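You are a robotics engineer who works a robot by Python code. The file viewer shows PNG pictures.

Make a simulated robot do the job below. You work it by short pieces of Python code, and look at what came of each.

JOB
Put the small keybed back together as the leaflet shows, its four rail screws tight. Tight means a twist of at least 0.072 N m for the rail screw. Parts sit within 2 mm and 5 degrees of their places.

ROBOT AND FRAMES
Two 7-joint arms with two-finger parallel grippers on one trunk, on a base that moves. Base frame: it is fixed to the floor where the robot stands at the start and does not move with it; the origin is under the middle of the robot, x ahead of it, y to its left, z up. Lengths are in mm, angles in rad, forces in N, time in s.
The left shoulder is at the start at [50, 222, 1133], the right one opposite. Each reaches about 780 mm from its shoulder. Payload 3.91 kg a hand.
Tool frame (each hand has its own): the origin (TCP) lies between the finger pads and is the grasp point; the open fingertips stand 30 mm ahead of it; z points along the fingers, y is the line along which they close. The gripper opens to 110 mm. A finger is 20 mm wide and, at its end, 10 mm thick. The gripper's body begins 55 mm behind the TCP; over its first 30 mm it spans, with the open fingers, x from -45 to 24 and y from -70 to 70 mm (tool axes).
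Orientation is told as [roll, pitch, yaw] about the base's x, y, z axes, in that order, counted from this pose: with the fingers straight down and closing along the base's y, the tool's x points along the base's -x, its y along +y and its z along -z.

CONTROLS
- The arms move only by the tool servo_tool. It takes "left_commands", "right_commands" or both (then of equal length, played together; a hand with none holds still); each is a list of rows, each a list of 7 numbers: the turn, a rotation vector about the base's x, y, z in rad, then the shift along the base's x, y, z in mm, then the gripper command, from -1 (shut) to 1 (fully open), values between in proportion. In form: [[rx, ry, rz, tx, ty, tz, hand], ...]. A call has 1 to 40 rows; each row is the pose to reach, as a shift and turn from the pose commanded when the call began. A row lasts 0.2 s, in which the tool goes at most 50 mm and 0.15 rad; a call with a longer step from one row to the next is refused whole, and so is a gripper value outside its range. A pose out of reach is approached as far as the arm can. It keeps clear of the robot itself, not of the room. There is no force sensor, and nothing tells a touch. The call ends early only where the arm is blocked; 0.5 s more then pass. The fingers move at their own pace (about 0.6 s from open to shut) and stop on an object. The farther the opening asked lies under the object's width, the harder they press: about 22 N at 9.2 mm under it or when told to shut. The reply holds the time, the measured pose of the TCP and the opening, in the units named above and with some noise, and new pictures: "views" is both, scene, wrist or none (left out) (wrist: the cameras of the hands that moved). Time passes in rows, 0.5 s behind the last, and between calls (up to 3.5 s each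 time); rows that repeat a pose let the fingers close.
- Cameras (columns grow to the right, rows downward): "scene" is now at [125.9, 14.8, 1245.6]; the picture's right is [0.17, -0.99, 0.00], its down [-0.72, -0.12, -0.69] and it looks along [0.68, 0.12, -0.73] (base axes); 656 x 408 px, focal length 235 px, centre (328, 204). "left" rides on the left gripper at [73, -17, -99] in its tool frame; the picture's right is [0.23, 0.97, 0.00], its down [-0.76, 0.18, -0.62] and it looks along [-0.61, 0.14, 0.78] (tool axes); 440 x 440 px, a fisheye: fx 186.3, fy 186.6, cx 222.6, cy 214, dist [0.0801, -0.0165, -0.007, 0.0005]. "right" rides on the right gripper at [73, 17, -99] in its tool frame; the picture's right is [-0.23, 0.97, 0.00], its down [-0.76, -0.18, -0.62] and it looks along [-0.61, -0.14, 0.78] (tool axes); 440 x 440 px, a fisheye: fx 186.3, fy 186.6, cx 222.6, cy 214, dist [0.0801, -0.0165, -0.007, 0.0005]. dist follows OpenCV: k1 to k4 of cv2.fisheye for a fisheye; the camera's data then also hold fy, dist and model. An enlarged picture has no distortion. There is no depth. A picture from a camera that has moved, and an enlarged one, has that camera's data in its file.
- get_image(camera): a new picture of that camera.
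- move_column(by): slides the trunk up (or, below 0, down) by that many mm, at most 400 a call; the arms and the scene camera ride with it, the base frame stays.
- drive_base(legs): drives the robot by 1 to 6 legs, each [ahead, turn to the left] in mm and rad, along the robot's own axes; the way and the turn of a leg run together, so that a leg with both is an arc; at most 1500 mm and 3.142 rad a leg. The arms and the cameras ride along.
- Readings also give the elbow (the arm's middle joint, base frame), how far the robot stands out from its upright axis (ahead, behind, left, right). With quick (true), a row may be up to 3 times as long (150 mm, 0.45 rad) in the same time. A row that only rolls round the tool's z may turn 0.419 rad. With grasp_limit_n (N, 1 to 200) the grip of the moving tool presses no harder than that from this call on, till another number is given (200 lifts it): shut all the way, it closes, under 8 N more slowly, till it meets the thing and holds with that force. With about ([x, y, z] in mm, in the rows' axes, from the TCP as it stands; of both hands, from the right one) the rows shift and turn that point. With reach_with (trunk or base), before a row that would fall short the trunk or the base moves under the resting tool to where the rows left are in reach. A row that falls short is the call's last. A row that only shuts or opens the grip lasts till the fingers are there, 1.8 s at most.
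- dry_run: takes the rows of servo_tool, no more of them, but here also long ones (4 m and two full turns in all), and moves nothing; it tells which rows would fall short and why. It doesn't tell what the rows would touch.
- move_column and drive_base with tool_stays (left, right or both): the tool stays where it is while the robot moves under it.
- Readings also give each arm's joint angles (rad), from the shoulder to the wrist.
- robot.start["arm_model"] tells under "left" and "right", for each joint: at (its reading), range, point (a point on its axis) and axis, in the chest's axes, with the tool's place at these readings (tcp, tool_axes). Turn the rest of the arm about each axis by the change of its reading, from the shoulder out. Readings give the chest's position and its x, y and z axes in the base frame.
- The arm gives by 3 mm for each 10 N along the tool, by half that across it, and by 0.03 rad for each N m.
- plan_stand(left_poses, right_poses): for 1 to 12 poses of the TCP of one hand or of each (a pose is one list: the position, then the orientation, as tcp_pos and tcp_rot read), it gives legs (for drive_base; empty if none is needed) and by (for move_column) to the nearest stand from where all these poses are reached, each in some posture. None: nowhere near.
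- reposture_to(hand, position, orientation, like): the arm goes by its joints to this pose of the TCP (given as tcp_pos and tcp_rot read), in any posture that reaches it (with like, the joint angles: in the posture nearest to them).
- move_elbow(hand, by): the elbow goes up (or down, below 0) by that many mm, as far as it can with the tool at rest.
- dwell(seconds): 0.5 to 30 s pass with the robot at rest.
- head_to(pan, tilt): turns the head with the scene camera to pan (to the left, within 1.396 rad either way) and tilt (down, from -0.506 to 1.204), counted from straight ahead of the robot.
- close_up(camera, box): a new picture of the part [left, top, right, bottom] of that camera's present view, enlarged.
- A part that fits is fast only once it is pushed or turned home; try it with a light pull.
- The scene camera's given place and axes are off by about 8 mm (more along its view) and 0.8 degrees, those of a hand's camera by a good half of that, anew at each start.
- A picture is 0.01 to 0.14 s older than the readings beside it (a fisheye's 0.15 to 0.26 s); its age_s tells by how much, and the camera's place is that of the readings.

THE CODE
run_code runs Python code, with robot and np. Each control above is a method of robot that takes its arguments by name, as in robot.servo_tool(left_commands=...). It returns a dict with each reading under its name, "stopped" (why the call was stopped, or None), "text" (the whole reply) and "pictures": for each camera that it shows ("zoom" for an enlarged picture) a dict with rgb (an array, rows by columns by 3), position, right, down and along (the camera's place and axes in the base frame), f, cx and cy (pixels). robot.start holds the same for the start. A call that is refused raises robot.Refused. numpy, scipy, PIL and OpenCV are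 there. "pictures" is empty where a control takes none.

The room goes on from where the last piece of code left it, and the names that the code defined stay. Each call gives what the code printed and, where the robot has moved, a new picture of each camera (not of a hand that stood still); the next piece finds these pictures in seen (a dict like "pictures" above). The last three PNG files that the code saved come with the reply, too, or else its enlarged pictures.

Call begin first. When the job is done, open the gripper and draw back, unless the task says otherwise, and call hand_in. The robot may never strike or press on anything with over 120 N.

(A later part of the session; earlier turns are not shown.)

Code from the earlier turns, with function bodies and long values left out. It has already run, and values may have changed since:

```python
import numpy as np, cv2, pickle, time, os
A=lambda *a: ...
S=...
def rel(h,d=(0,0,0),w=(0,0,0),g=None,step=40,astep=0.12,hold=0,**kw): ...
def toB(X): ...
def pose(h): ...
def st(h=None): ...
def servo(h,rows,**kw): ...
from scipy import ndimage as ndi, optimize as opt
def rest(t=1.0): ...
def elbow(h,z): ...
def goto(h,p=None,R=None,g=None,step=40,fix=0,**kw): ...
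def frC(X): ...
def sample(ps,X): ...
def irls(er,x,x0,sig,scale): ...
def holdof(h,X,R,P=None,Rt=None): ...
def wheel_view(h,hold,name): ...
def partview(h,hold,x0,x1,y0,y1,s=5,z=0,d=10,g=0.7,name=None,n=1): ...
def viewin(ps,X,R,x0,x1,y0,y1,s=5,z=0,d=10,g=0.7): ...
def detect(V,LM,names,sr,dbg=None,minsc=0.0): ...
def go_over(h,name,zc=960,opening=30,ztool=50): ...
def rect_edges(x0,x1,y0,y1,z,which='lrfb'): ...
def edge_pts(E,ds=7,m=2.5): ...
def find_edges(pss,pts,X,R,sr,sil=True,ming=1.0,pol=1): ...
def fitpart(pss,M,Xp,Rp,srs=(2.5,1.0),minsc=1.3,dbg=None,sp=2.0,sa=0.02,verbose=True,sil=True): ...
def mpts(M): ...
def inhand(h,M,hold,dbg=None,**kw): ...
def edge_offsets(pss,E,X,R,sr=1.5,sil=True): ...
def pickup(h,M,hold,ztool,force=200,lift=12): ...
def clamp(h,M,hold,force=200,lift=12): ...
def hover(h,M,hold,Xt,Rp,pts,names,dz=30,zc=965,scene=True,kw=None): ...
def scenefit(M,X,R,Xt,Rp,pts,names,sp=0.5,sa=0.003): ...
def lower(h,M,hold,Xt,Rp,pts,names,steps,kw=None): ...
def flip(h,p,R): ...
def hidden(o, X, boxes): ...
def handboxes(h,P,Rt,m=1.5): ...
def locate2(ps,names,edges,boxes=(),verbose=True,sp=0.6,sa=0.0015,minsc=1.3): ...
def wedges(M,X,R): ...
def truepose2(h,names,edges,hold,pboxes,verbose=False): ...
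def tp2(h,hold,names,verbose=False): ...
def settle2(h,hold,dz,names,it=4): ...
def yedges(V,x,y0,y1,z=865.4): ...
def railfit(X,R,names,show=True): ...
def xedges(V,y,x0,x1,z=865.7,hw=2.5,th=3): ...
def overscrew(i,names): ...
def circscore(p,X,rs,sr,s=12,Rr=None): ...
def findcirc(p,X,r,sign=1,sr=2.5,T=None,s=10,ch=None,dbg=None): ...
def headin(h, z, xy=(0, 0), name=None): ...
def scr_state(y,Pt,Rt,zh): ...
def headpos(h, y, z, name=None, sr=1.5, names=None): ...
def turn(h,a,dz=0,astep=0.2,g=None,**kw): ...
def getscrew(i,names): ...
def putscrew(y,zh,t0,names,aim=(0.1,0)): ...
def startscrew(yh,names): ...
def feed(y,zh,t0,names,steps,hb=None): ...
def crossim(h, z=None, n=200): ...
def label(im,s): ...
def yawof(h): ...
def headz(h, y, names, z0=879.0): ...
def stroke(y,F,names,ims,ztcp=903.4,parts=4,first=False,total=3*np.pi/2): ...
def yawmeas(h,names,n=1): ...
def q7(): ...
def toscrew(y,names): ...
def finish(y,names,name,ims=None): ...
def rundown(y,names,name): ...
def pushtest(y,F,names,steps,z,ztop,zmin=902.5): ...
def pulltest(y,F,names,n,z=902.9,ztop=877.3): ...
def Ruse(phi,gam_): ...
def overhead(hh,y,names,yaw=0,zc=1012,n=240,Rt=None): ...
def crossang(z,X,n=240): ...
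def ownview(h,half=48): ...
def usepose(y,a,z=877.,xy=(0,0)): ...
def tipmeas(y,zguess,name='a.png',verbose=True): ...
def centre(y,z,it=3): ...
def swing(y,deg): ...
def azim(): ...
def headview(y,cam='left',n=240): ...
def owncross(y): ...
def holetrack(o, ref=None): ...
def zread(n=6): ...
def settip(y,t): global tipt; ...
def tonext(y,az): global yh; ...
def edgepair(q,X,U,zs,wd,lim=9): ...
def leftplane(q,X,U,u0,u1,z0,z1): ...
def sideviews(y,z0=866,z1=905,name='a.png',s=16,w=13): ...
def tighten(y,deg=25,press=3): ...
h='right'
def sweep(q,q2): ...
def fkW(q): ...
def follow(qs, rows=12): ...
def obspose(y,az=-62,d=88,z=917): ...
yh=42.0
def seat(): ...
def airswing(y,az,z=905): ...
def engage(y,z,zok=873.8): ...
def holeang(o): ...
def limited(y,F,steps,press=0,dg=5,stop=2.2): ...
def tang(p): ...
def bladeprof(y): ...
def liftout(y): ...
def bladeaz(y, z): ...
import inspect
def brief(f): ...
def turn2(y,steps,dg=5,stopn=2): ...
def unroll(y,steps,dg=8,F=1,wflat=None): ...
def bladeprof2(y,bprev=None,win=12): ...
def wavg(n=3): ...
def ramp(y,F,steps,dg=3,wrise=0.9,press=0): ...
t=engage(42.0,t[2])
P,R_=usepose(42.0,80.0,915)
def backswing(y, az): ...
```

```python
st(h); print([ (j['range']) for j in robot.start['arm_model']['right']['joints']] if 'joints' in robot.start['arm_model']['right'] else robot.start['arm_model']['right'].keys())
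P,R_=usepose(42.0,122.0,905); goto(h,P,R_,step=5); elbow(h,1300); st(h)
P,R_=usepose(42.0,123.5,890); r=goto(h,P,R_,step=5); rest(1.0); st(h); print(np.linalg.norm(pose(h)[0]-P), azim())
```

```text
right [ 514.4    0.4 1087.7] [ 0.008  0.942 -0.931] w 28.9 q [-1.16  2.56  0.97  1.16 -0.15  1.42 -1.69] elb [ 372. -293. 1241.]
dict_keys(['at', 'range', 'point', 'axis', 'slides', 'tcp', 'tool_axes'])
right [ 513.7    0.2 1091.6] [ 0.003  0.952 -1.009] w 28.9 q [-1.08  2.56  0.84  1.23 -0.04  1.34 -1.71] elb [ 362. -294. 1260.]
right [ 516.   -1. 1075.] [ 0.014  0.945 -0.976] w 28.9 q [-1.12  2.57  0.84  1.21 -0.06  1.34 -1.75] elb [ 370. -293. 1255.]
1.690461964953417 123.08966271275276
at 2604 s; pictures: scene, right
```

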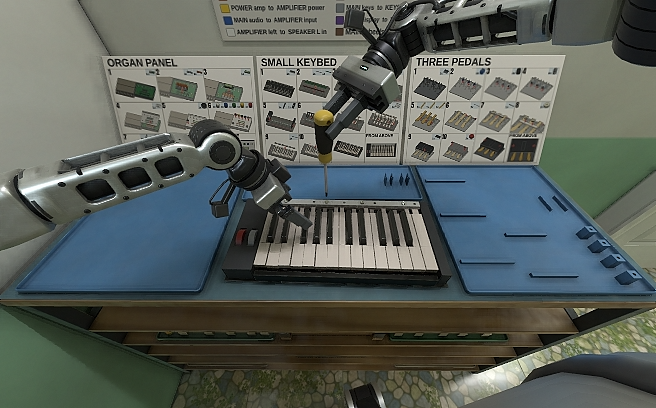

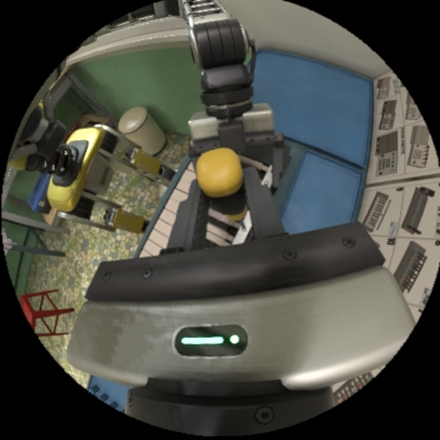

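```python
swing(42.0,-3); st(h); print(azim())
t,out=tipmeas(42.0,890); assert abs(t[2]-890)<2.5 and np.hypot(t[0],t[1])<6
settip(42.0,t)
t=engage(42.0,t[2]); print(t); st(h)
```

```text
right [ 516.4   -0.8 1074.7] [ 0.011  0.944 -0.946] w 28.9 q [-1.15  2.57  0.9   1.18 -0.1   1.38 -1.74] elb [ 370. -291. 1245.]
125.0200324995294
tip off (W) [ 1.29 -1.76] z 889.99
tip in tool [-140.48    1.03  121.11]
tip off (W) [ 1.31 -1.78] z 890.03
tip off (W) [-0.64  0.44] z 890.73
tip off (W) [0.23 0.53] z 890.34
tip off (W) [-1.22 -0.64] z 881.19
tip off (W) [-1.18 -0.66] z 881.22
tip off (W) [-1.24 -0.67] z 881.21
tip off (W) [-1.15 -0.61] z 879.04
tip off (W) [-1.02 -0.59] z 877.21
tip off (W) [-1.3  -0.94] z 875.57
tip off (W) [-0.79 -0.53] z 874.96
tip off (W) [-0.51 -0.18] z 874.49
tip off (W) [-0.39 -0.18] z 874.22
tip off (W) [-0.39 -0.18] z 874.12
[ -0.389  -0.18  874.122]
right [ 512.    -1.  1060.2] [ 0.028  0.945 -0.943] w 28.9 q [-1.16  2.55  0.89  1.22 -0.11  1.33 -1.76] elb [ 373. -293. 1240.]
at 2623 s; pictures: scene, right, a.png
```

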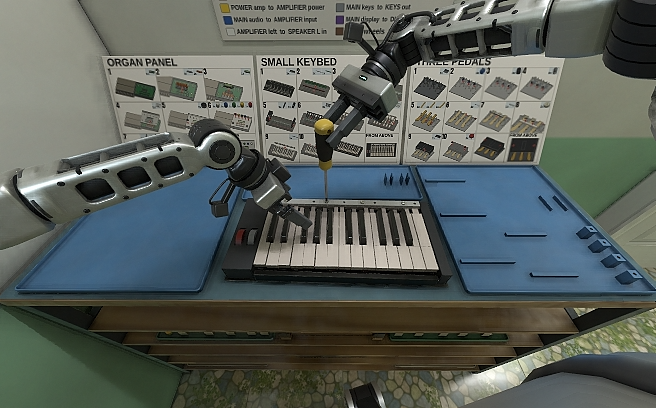

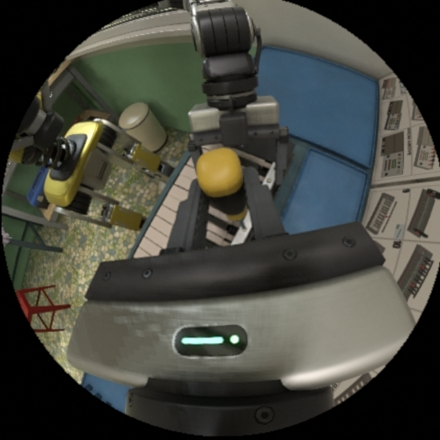

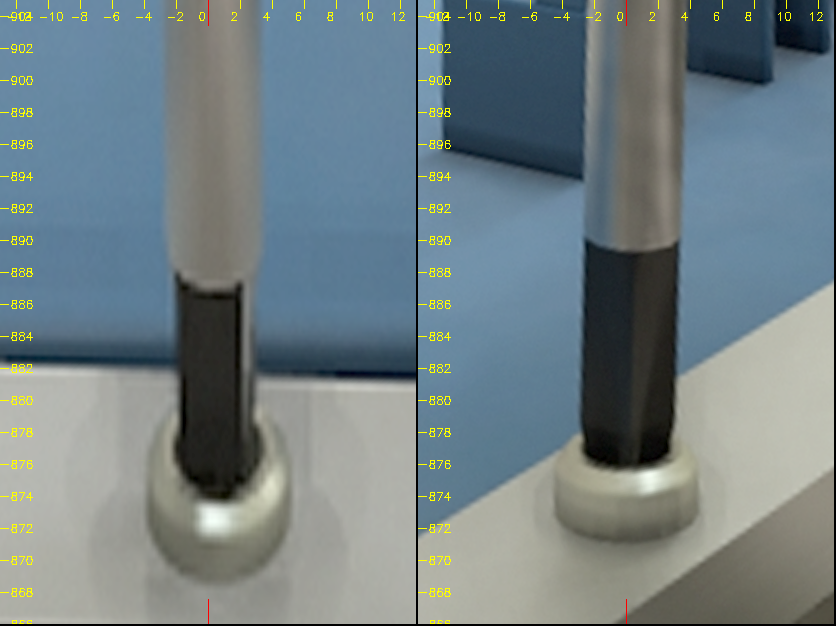

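```python
ramp(42.0,2,8,press=1)
```

```text
F 2 start az 124.3 blade -1.6 w 30.20
  az 121.4 blade -0.8 (d 0.8) w 29.80 tip [ -0.46  -0.21 873.48] [ 1.28 -0.11  1.27 -1.73]
  az 118.3 blade -0.8 (d 0.0) w 29.70 tip [ -0.31  -0.2  873.45] [ 1.33 -0.1   1.21 -1.7 ]
  az 115.4 blade -1.2 (d -0.4) w 29.60 tip [ -0.38  -0.1  873.44] [ 1.38 -0.11  1.14 -1.67]
  az 111.9 blade -2.0 (d -0.8) w 29.60 tip [ -0.31  -0.08 873.44] [ 1.43 -0.1   1.08 -1.64]
  az 109.4 blade -3.3 (d -1.2) w 30.00 tip [ -0.22  -0.13 873.4 ] [ 1.47 -0.11  1.02 -1.6 ]
  az 106.2 blade -3.3 (d 0.0) w 30.40 tip [ -0.19   0.02 873.4 ] [ 1.52 -0.11  0.96 -1.57]
  az 103.4 blade -6.6 (d -3.3) w 30.40 tip [ -0.21   0.05 873.46] [ 1.57 -0.11  0.89 -1.53]
  az 100.1 blade -8.2 (d -1.7) w 30.40 tip [ -0.14   0.07 873.4 ] [ 1.62 -0.12  0.82 -1.5 ]
end
at 2646 s; pictures: scene, right, b.png, a.png
```

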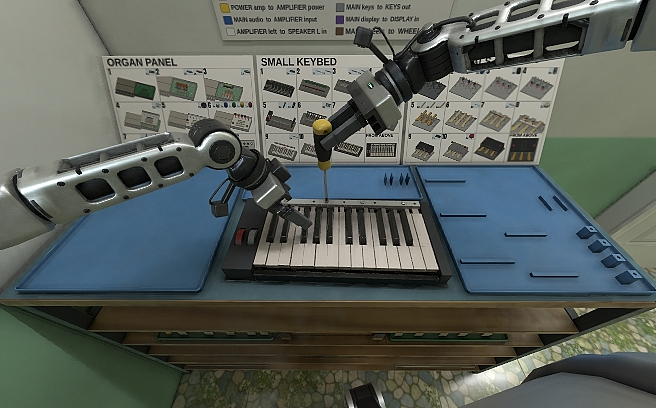

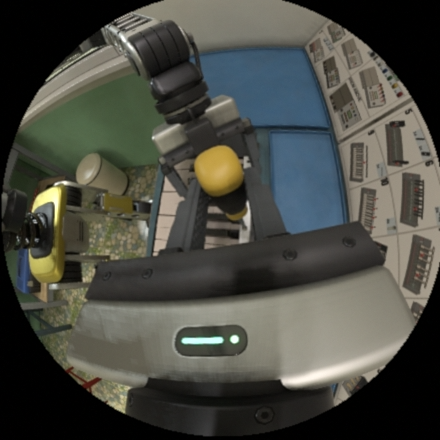

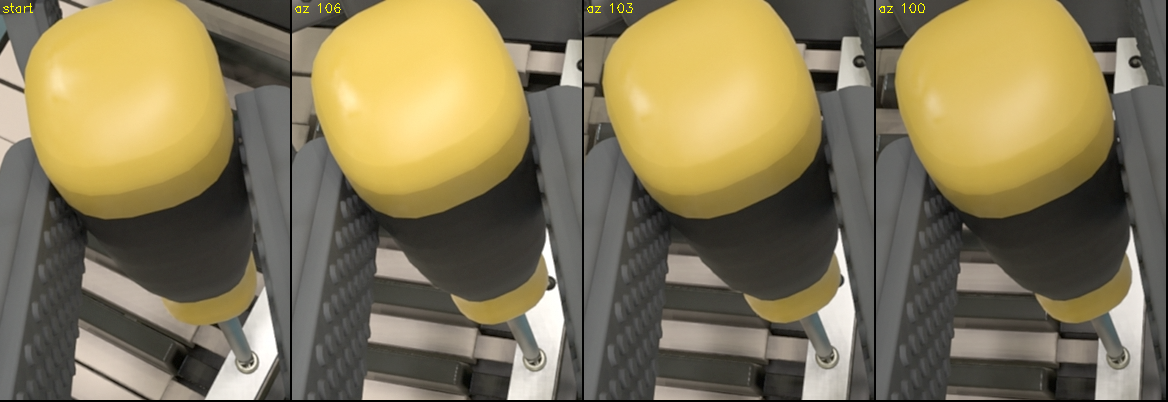

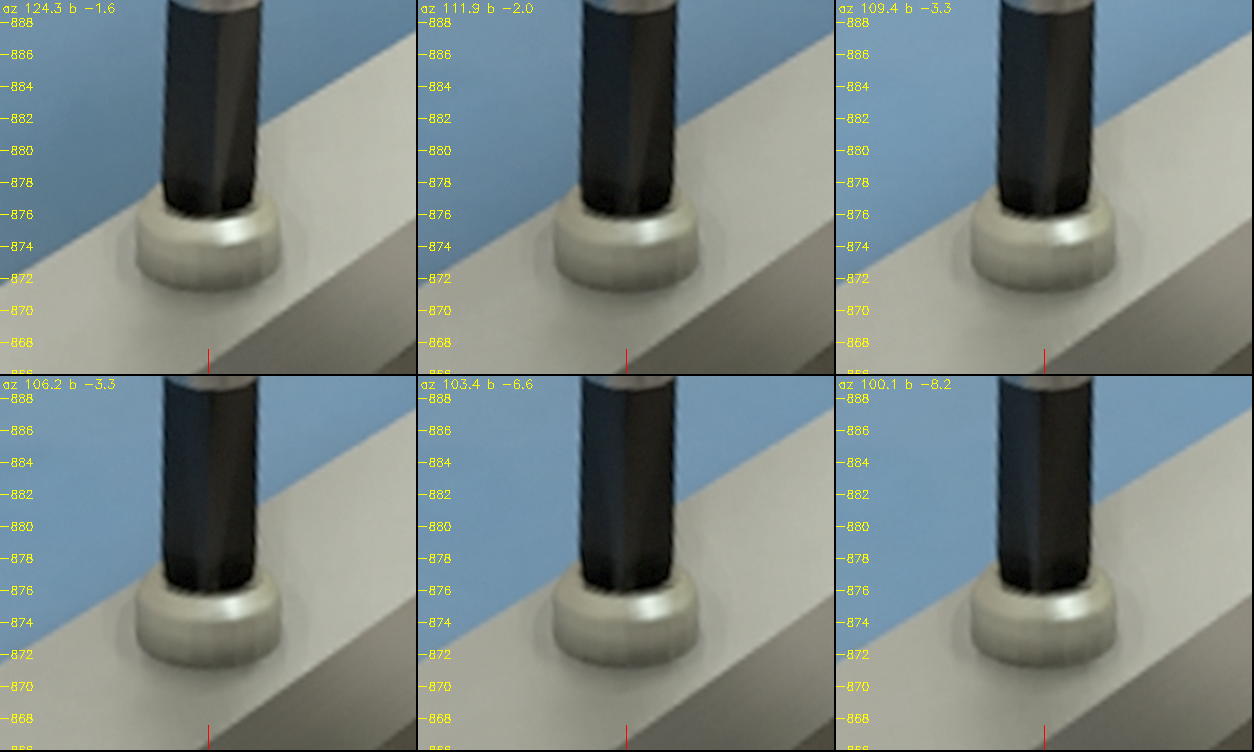

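```python
def bladeprof2(y,bprev=None,win=12):
    out,pics=sideviews(y,866,905,None); q=pics[1]; X=frC(A(0,y,0)); U=S['Uleft']
    u=np.arange(-5,5,0.02)
    pr=np.log(sample(q,X+u[None,:,None]*U+np.linspace(882,886,25)[:,None,None]*A(0,0,1)).astype(float)+6).mean(0)
    L=pr.mean(1); d=ndi.gaussian_filter1d(L,5,order=1)
    il=np.argmin(d*(u<-1.2)); ir=np.argmax(d*(u>1.2)); uc=(u[il]+u[ir])/2; v=u-uc
    g=np.abs(ndi.gaussian_filter1d(pr[:,0],6,order=1))+np.abs(ndi.gaussian_filter1d(pr[:,2],6,order=1))
    g=g*(u>u[il]+0.7)*(u<u[ir]-0.7)
    ang=np.degrees(np.arcsin(np.clip(v/2.8,-1,1)))
    return ang[np.argmax(g)],out[1][250:]
ramp(42.0,2,6,wrise=1.0)
```

```text
F 2 start az 100.1 blade -7.0 w 30.40
  az 97.7 blade -9.9 (d -2.9) w 30.40 tip [  0.03   0.05 873.36] [ 1.65 -0.12  0.77 -1.47]
  az 94.3 blade -12.8 (d -2.9) w 30.40 tip [  0.01   0.03 873.36] [ 1.7  -0.12  0.7  -1.43]
  az 91.2 blade -15.7 (d -3.0) w 30.70 tip [  0.01   0.03 873.36] [ 1.75 -0.12  0.63 -1.39]
  az 88.4 blade -17.9 (d -2.1) w 30.90 tip [  0.06   0.05 873.4 ] [ 1.78 -0.13  0.57 -1.36]
  az 85.0 blade -20.3 (d -2.4) w 30.90 tip [ -0.     0.05 873.37] [ 1.83 -0.13  0.49 -1.32]
  az 82.1 blade -22.5 (d -2.2) w 31.10 tip [  0.19   0.03 873.37] [ 1.87 -0.13  0.43 -1.29]
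end
at 2664 s; pictures: scene, right, b.png, a.png
```

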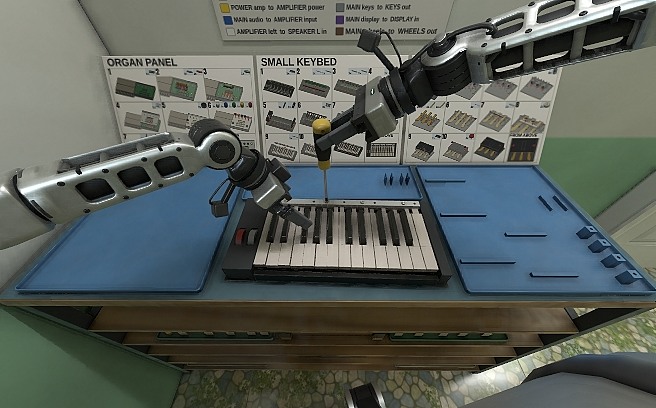

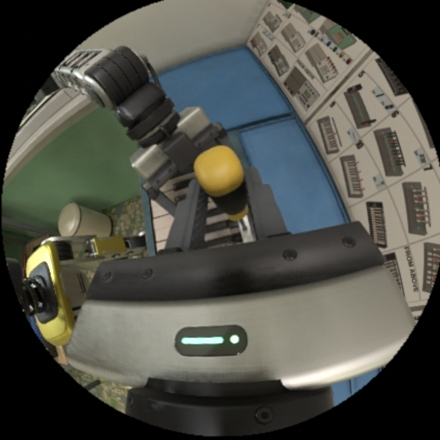

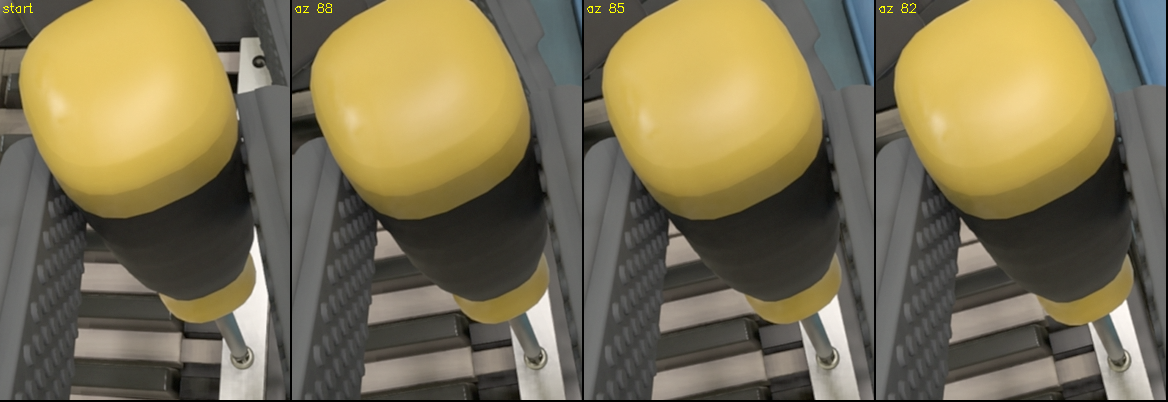

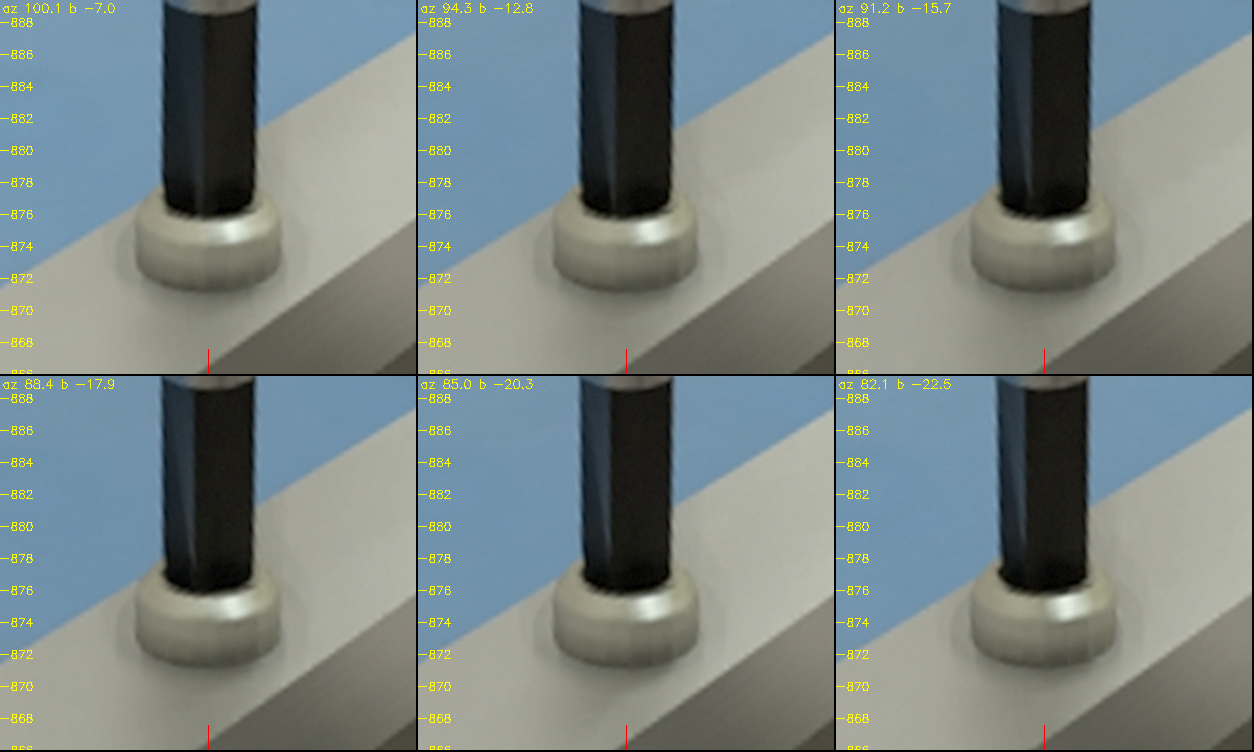

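```python
ramp(42.0,2,6,wrise=0.6)
```

```text
F 2 start az 82.3 blade -22.5 w 31.10
  az 79.6 blade -22.9 (d -0.4) w 31.40 tip [  0.31   0.03 873.35] [ 1.9  -0.12  0.38 -1.24]
  az 76.1 blade -25.2 (d -2.2) w 32.00 tip [  0.31   0.03 873.35] [ 1.94 -0.11  0.3  -1.21]
slip
at 2673 s; pictures: scene, right, b.png, a.png
```

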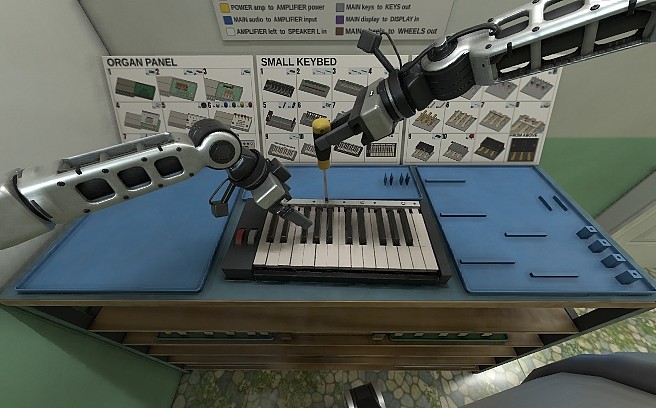

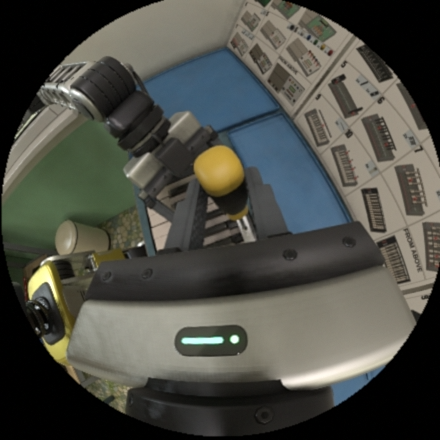

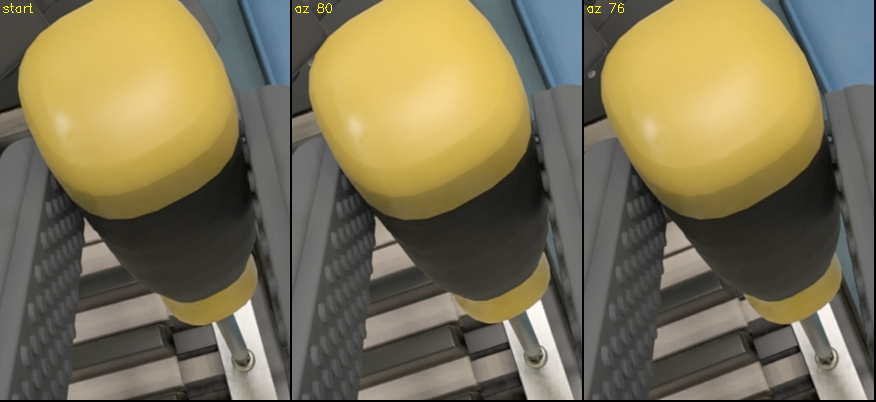

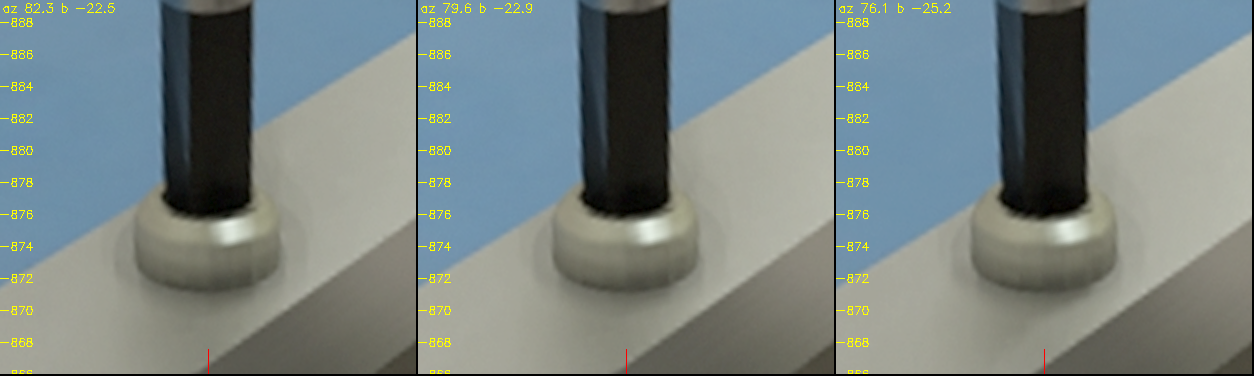

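```python
ramp(42.0,3,8,wrise=0.7)
```

```text
F 3 start az 76.4 blade -24.7 w 32.00
  az 73.3 blade -25.4 (d -0.7) w 32.40 tip [  0.32   0.05 873.3 ] [ 1.97 -0.1   0.23 -1.17]
  az 70.5 blade -27.2 (d -1.8) w 32.70 tip [  0.44  -0.04 873.3 ] [ 2.   -0.09  0.18 -1.14]
  az 67.3 blade -28.1 (d -0.9) w 32.60 tip [  0.52  -0.02 873.29] [ 2.04 -0.07  0.1  -1.1 ]
  az 64.2 blade -30.2 (d -2.1) w 33.20 tip [  0.6   -0.02 873.27] [ 2.06 -0.04  0.04 -1.07]
slip
at 2686 s; pictures: scene, right, b.png, a.png
```

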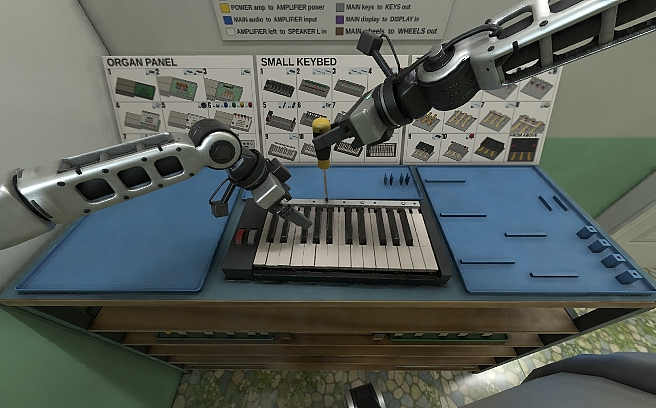

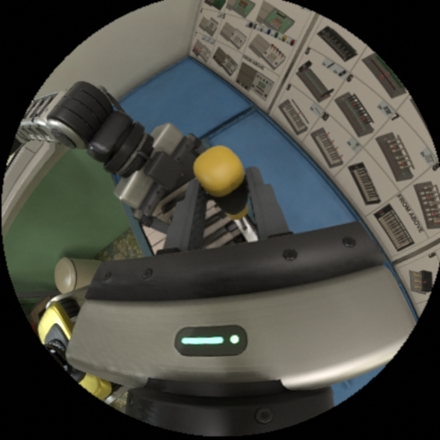

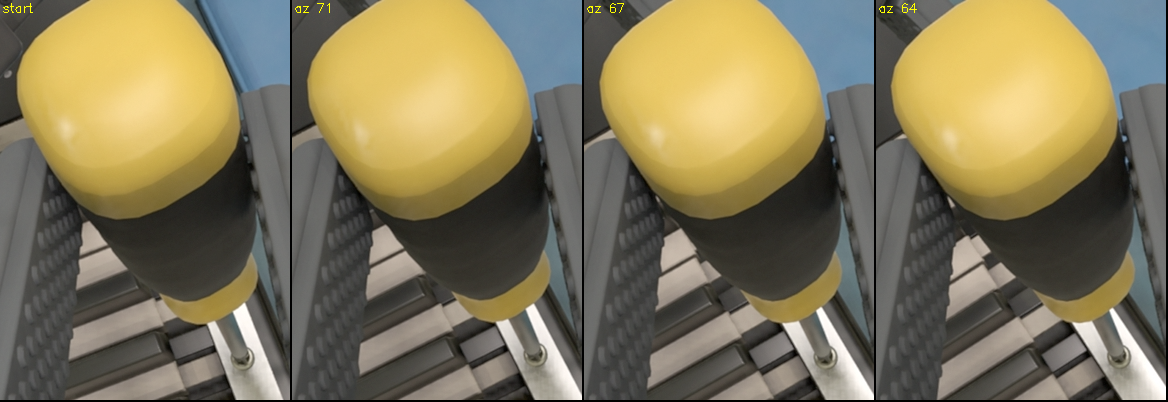

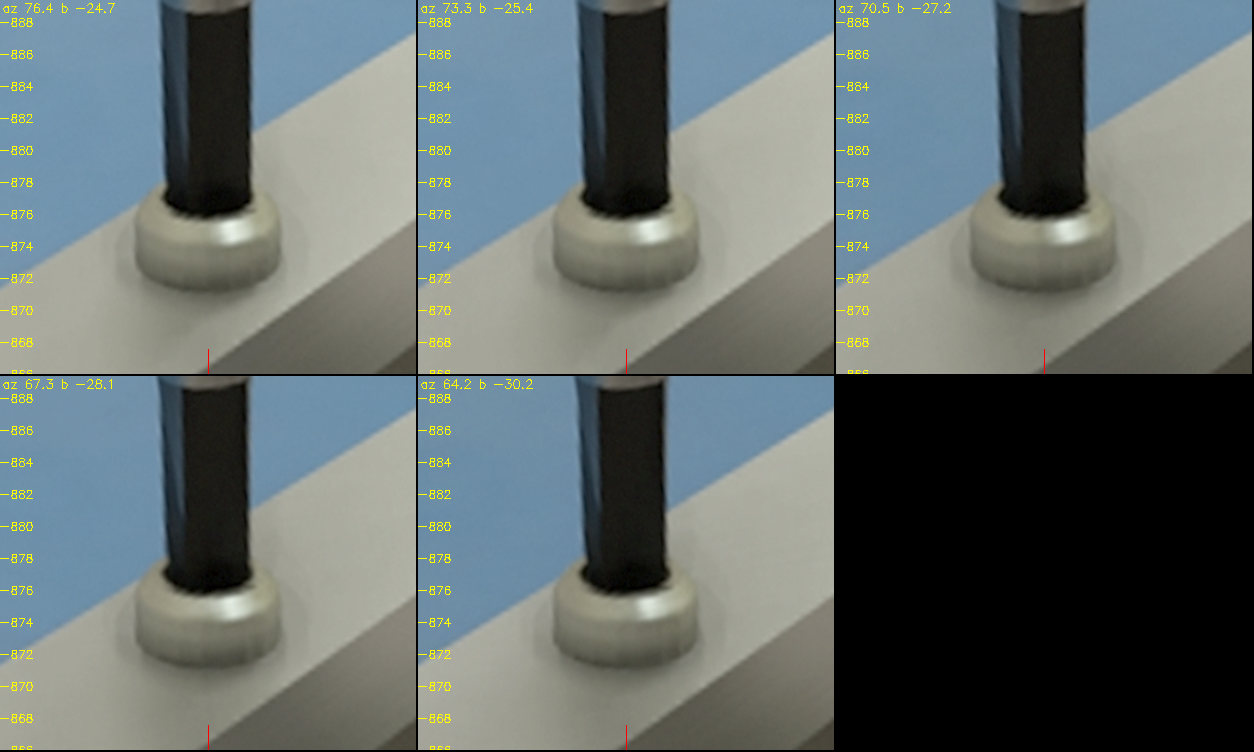

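```python
ramp(42.0,5,3,wrise=1.0)
```

```text
F 5 start az 64.2 blade -29.8 w 33.20
  az 61.0 blade 21.4 (d 51.1) w 33.00 tip [  0.63  -0.02 873.22] [ 2.09 -0.02 -0.03 -1.04]
  az 58.4 blade 15.3 (d -6.0) w 33.30 tip [  0.62  -0.04 873.26] [ 2.12  0.01 -0.08 -1.01]
  az 55.1 blade 22.7 (d 7.4) w 33.40 tip [  0.69  -0.07 873.24] [ 2.15  0.05 -0.15 -0.98]
end
at 2696 s; pictures: scene, right, b.png, a.png
```

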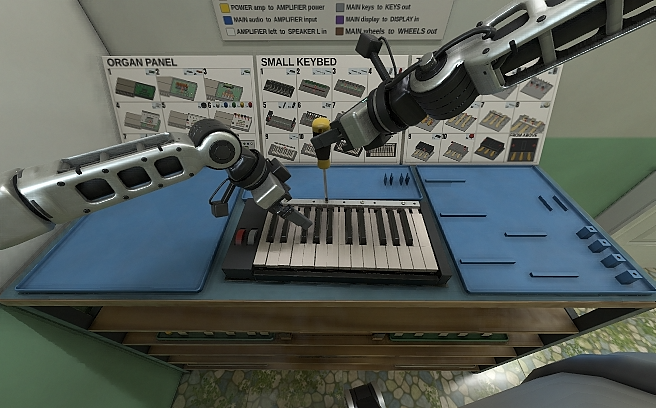

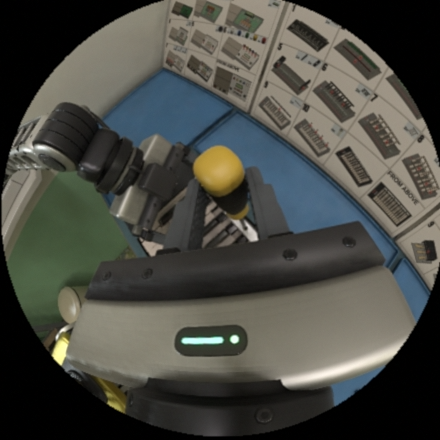

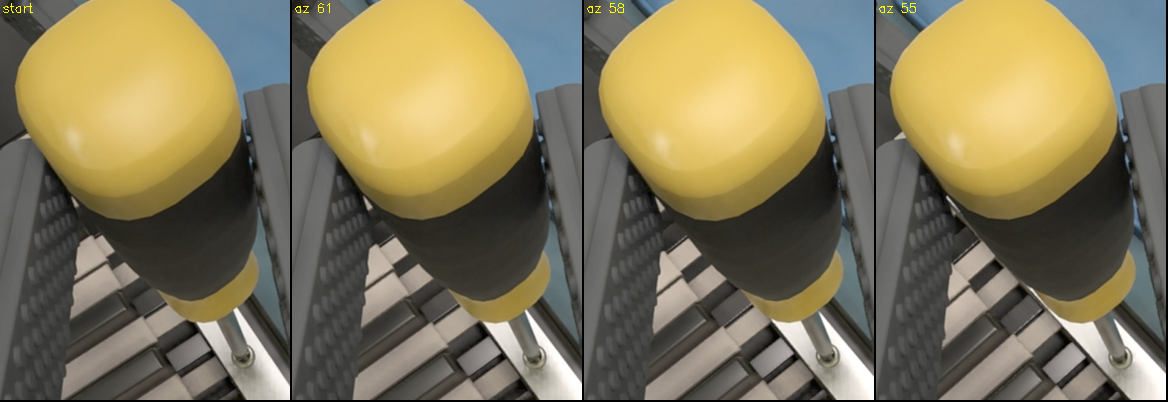

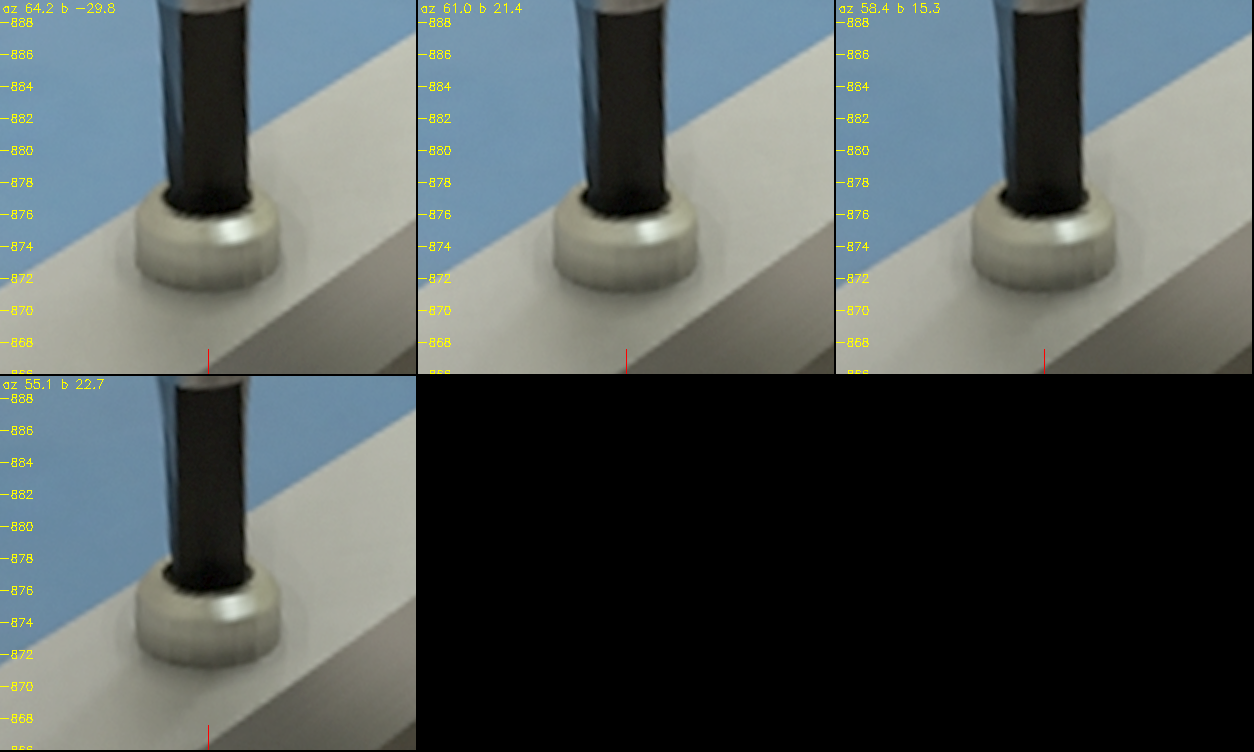

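```python
c=liftout(42.0); az=azim(); print('rho',(166-az-c)%90); rho=(166-az-c)%90
print('S0 engage az',(166-rho-83)%90,'S3',(166-rho-27)%90,'S2',(166-rho-63)%90)
```

```text
cross 88 az 55.8 width 32.4
rho 22.222832271245096
S0 engage az 60.777167728754904 S3 26.777167728754904 S2 80.7771677287549
at 2703 s; pictures: scene, right, b.png
```

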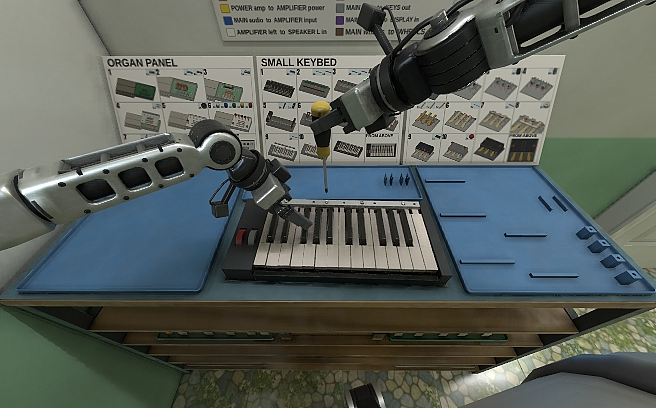

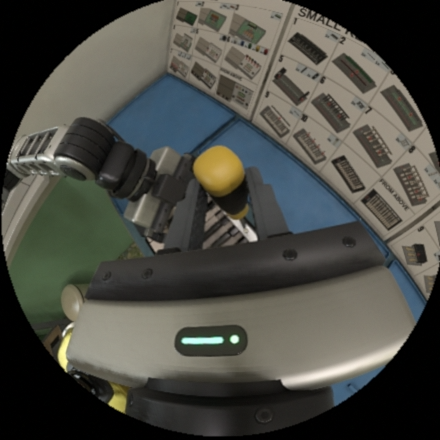

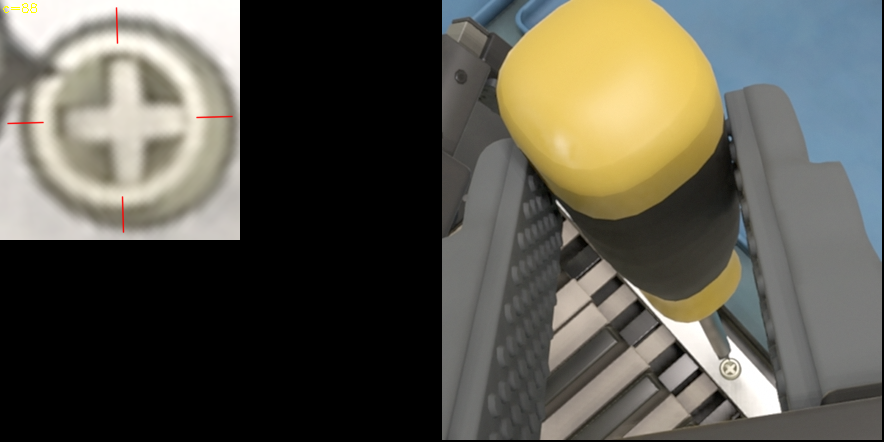

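```python
C2={1:178}
tonext(137.85,61.5); print(azim())
t,out=tipmeas(yh,890); assert abs(t[2]-890)<2.5 and np.hypot(t[0],t[1])<6
settip(yh,t)
t=engage(yh,t[2]); print(t); st(h)
```

```text
right [ 502.5   97.  1074.6] [ 0.006  0.945 -2.065] w 32.4 q [-0.98  2.56  0.96  1.92  1.24 -0.34 -2.28] elb [ 352. -298. 1288.]
61.26006499943397
tip off (W) [3.79 0.59] z 890.80
tip in tool [-138.01    3.51  122.68]
tip off (W) [3.68 0.66] z 890.90
tip off (W) [ 1.14 -0.15] z 890.49
tip off (W) [ 0.16 -0.11] z 891.32
tip off (W) [-0.38  0.6 ] z 879.97
tip off (W) [-0.32  0.77] z 877.53
tip off (W) [-1.07  0.42] z 875.94
tip off (W) [-0.2   0.13] z 874.88
tip off (W) [ 0.45 -0.01] z 873.75
[  0.454  -0.012 873.752]
right [ 500.2   96.8 1058.5] [ 0.013  0.948 -2.06 ] w 32.4 q [-1.04  2.54  0.98  1.95  1.1  -0.37 -2.19] elb [ 359. -296. 1270.]
at 2721 s; pictures: scene, right, left, a.png
```

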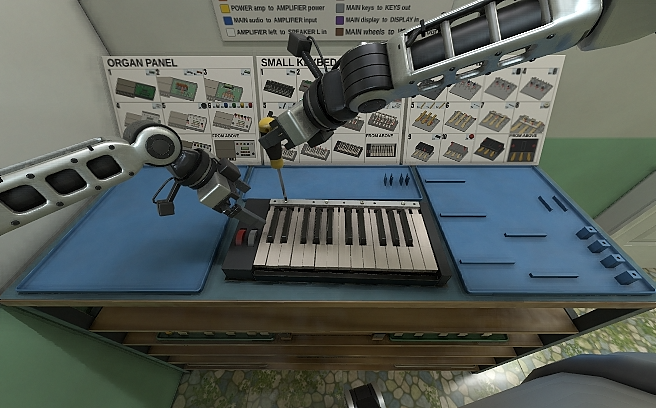

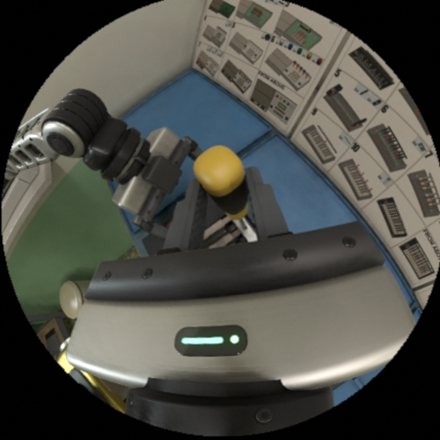

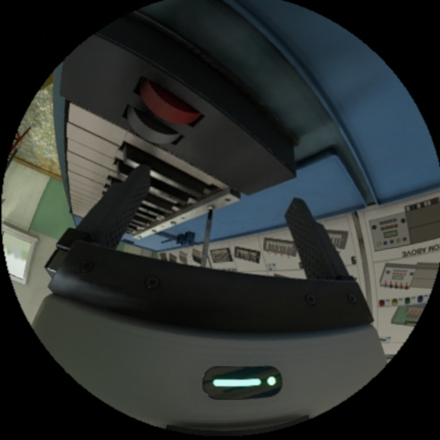

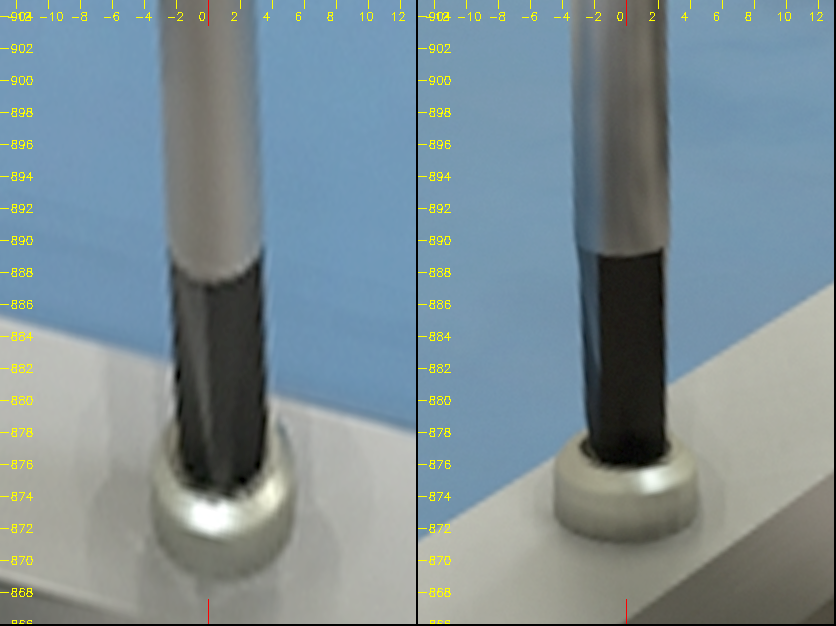

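```python
res=ramp(yh,5,4,dg=6.5,wrise=0.8,press=1)
c=liftout(yh); az=azim(); rho=(166-az-c)%90; print('rho',rho)
```

```text
F 5 start az 61.2 blade -31.4 w 33.20
  az 54.7 blade 2.0 (d 33.5) w 33.20 tip [  0.49   0.02 873.26] [ 1.99  0.94 -0.55 -1.99]
  az 48.5 blade -26.3 (d -28.3) w 33.20 tip [  0.58   0.02 873.29] [ 2.01  0.86 -0.69 -1.83]
  az 45.8 blade -28.4 (d -2.1) w 33.20 tip [  0.53  -0.17 873.28] [ 2.03  0.83 -0.76 -1.79]
  az 44.5 blade 25.2 (d 53.5) w 32.90 tip [  0.55  -0.58 874.05] [ 2.04  0.83 -0.79 -1.76]
end
cross 12 az 44.4 width 32.5
rho 19.623431611295302
at 2741 s; pictures: scene, right, a.png, b.png
```

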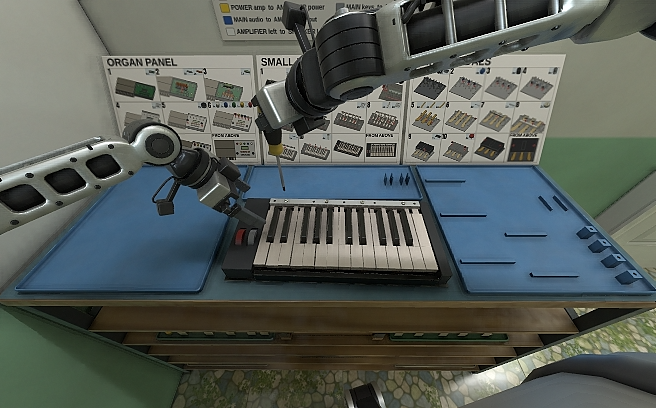

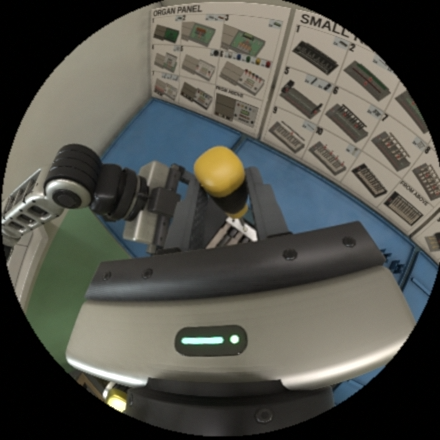

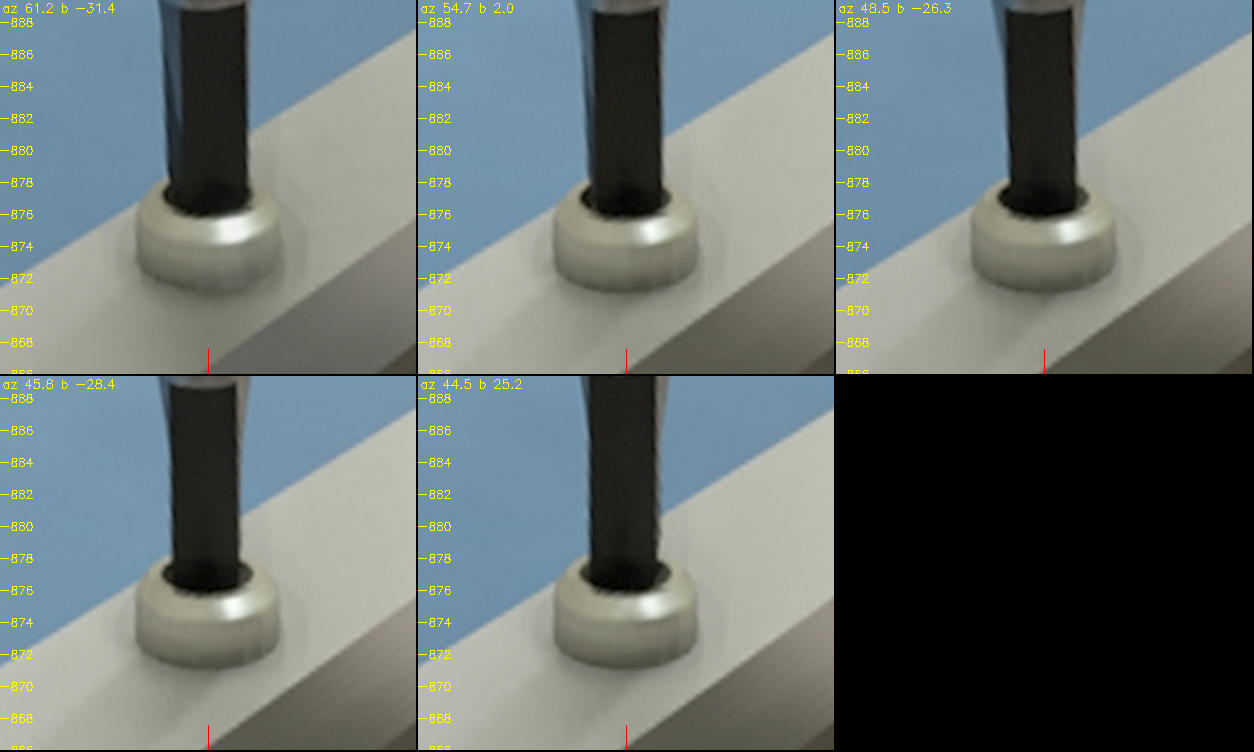

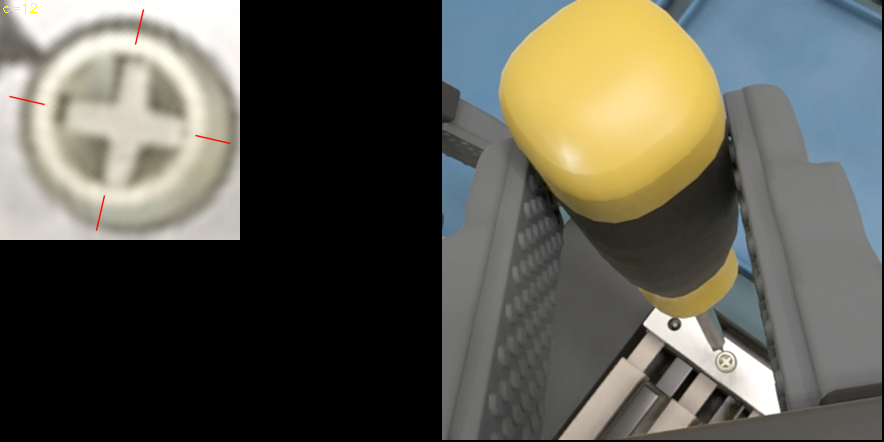

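```python
st(h); print(robot.start['arm_model']['right']['range'])
brief(goto); 
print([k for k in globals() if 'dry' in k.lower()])
t,out=tipmeas(yh,903)
```

```text
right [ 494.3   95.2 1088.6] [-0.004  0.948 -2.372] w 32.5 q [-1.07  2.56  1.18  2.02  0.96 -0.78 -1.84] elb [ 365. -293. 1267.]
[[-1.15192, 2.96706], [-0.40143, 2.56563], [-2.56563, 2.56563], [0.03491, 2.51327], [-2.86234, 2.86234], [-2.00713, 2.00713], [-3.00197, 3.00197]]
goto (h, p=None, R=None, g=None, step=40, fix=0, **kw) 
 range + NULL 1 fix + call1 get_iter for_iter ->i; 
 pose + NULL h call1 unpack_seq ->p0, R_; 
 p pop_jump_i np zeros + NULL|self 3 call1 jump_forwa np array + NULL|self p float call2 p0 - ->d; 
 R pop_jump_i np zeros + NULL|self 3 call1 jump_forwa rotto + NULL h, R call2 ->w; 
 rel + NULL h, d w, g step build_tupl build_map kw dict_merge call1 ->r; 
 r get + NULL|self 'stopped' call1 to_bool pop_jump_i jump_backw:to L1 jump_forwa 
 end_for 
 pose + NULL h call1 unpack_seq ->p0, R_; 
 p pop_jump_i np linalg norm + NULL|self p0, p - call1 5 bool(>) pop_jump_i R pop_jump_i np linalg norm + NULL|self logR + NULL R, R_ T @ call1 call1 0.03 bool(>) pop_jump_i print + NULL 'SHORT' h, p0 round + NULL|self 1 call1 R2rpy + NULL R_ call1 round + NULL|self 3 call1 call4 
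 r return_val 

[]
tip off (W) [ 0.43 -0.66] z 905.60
at 2741 s; pictures: a.png
```

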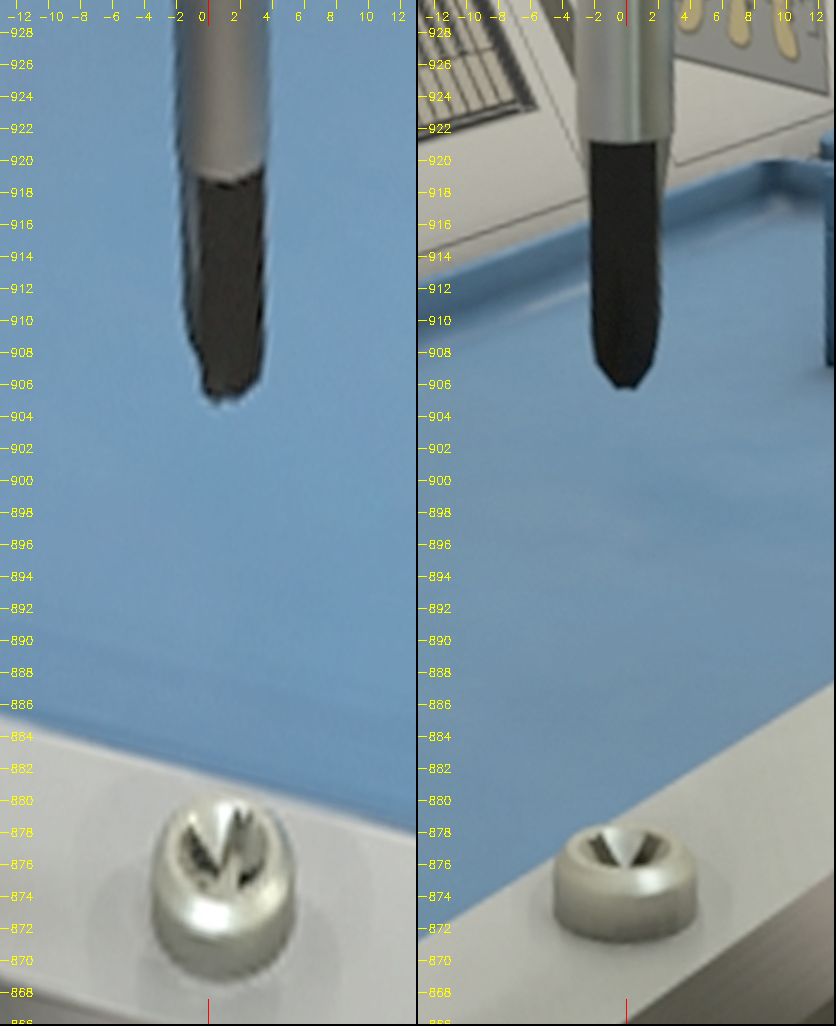

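```python
brief(servo); brief(rel)
def dry(poses):
    P0,R0_=pose(h); rows=[]
    Rwb=np.array([toB(e)-toB(A(0,0,0)) for e in np.eye(3)]).T if 'toB' in globals() else None
    return Rwb
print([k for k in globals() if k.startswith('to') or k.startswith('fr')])
```

```text
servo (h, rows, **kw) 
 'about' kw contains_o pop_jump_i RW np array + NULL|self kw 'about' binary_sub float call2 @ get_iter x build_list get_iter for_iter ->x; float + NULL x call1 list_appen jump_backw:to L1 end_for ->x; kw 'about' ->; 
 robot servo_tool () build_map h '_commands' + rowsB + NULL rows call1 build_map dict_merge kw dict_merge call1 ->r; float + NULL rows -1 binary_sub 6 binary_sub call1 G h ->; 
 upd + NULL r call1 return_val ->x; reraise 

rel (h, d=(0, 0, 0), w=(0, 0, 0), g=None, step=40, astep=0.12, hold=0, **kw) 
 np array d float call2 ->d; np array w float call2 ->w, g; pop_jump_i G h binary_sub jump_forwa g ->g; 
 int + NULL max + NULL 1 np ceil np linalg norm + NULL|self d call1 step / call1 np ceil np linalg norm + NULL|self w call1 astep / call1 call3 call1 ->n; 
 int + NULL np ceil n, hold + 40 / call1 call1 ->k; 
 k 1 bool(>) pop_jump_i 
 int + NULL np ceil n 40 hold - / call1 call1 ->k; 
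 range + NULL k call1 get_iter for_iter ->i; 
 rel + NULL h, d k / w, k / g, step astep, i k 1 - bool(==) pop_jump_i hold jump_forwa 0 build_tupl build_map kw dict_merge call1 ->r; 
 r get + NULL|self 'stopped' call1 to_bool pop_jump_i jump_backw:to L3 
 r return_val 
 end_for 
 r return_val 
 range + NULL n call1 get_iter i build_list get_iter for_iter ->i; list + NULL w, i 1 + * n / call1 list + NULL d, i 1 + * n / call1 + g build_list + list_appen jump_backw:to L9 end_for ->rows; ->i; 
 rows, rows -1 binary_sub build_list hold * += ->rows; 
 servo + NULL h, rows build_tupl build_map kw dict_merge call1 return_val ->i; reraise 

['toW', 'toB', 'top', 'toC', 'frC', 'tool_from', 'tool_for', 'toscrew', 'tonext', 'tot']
at 2741 s; pictures: none, as the robot has not moved
```

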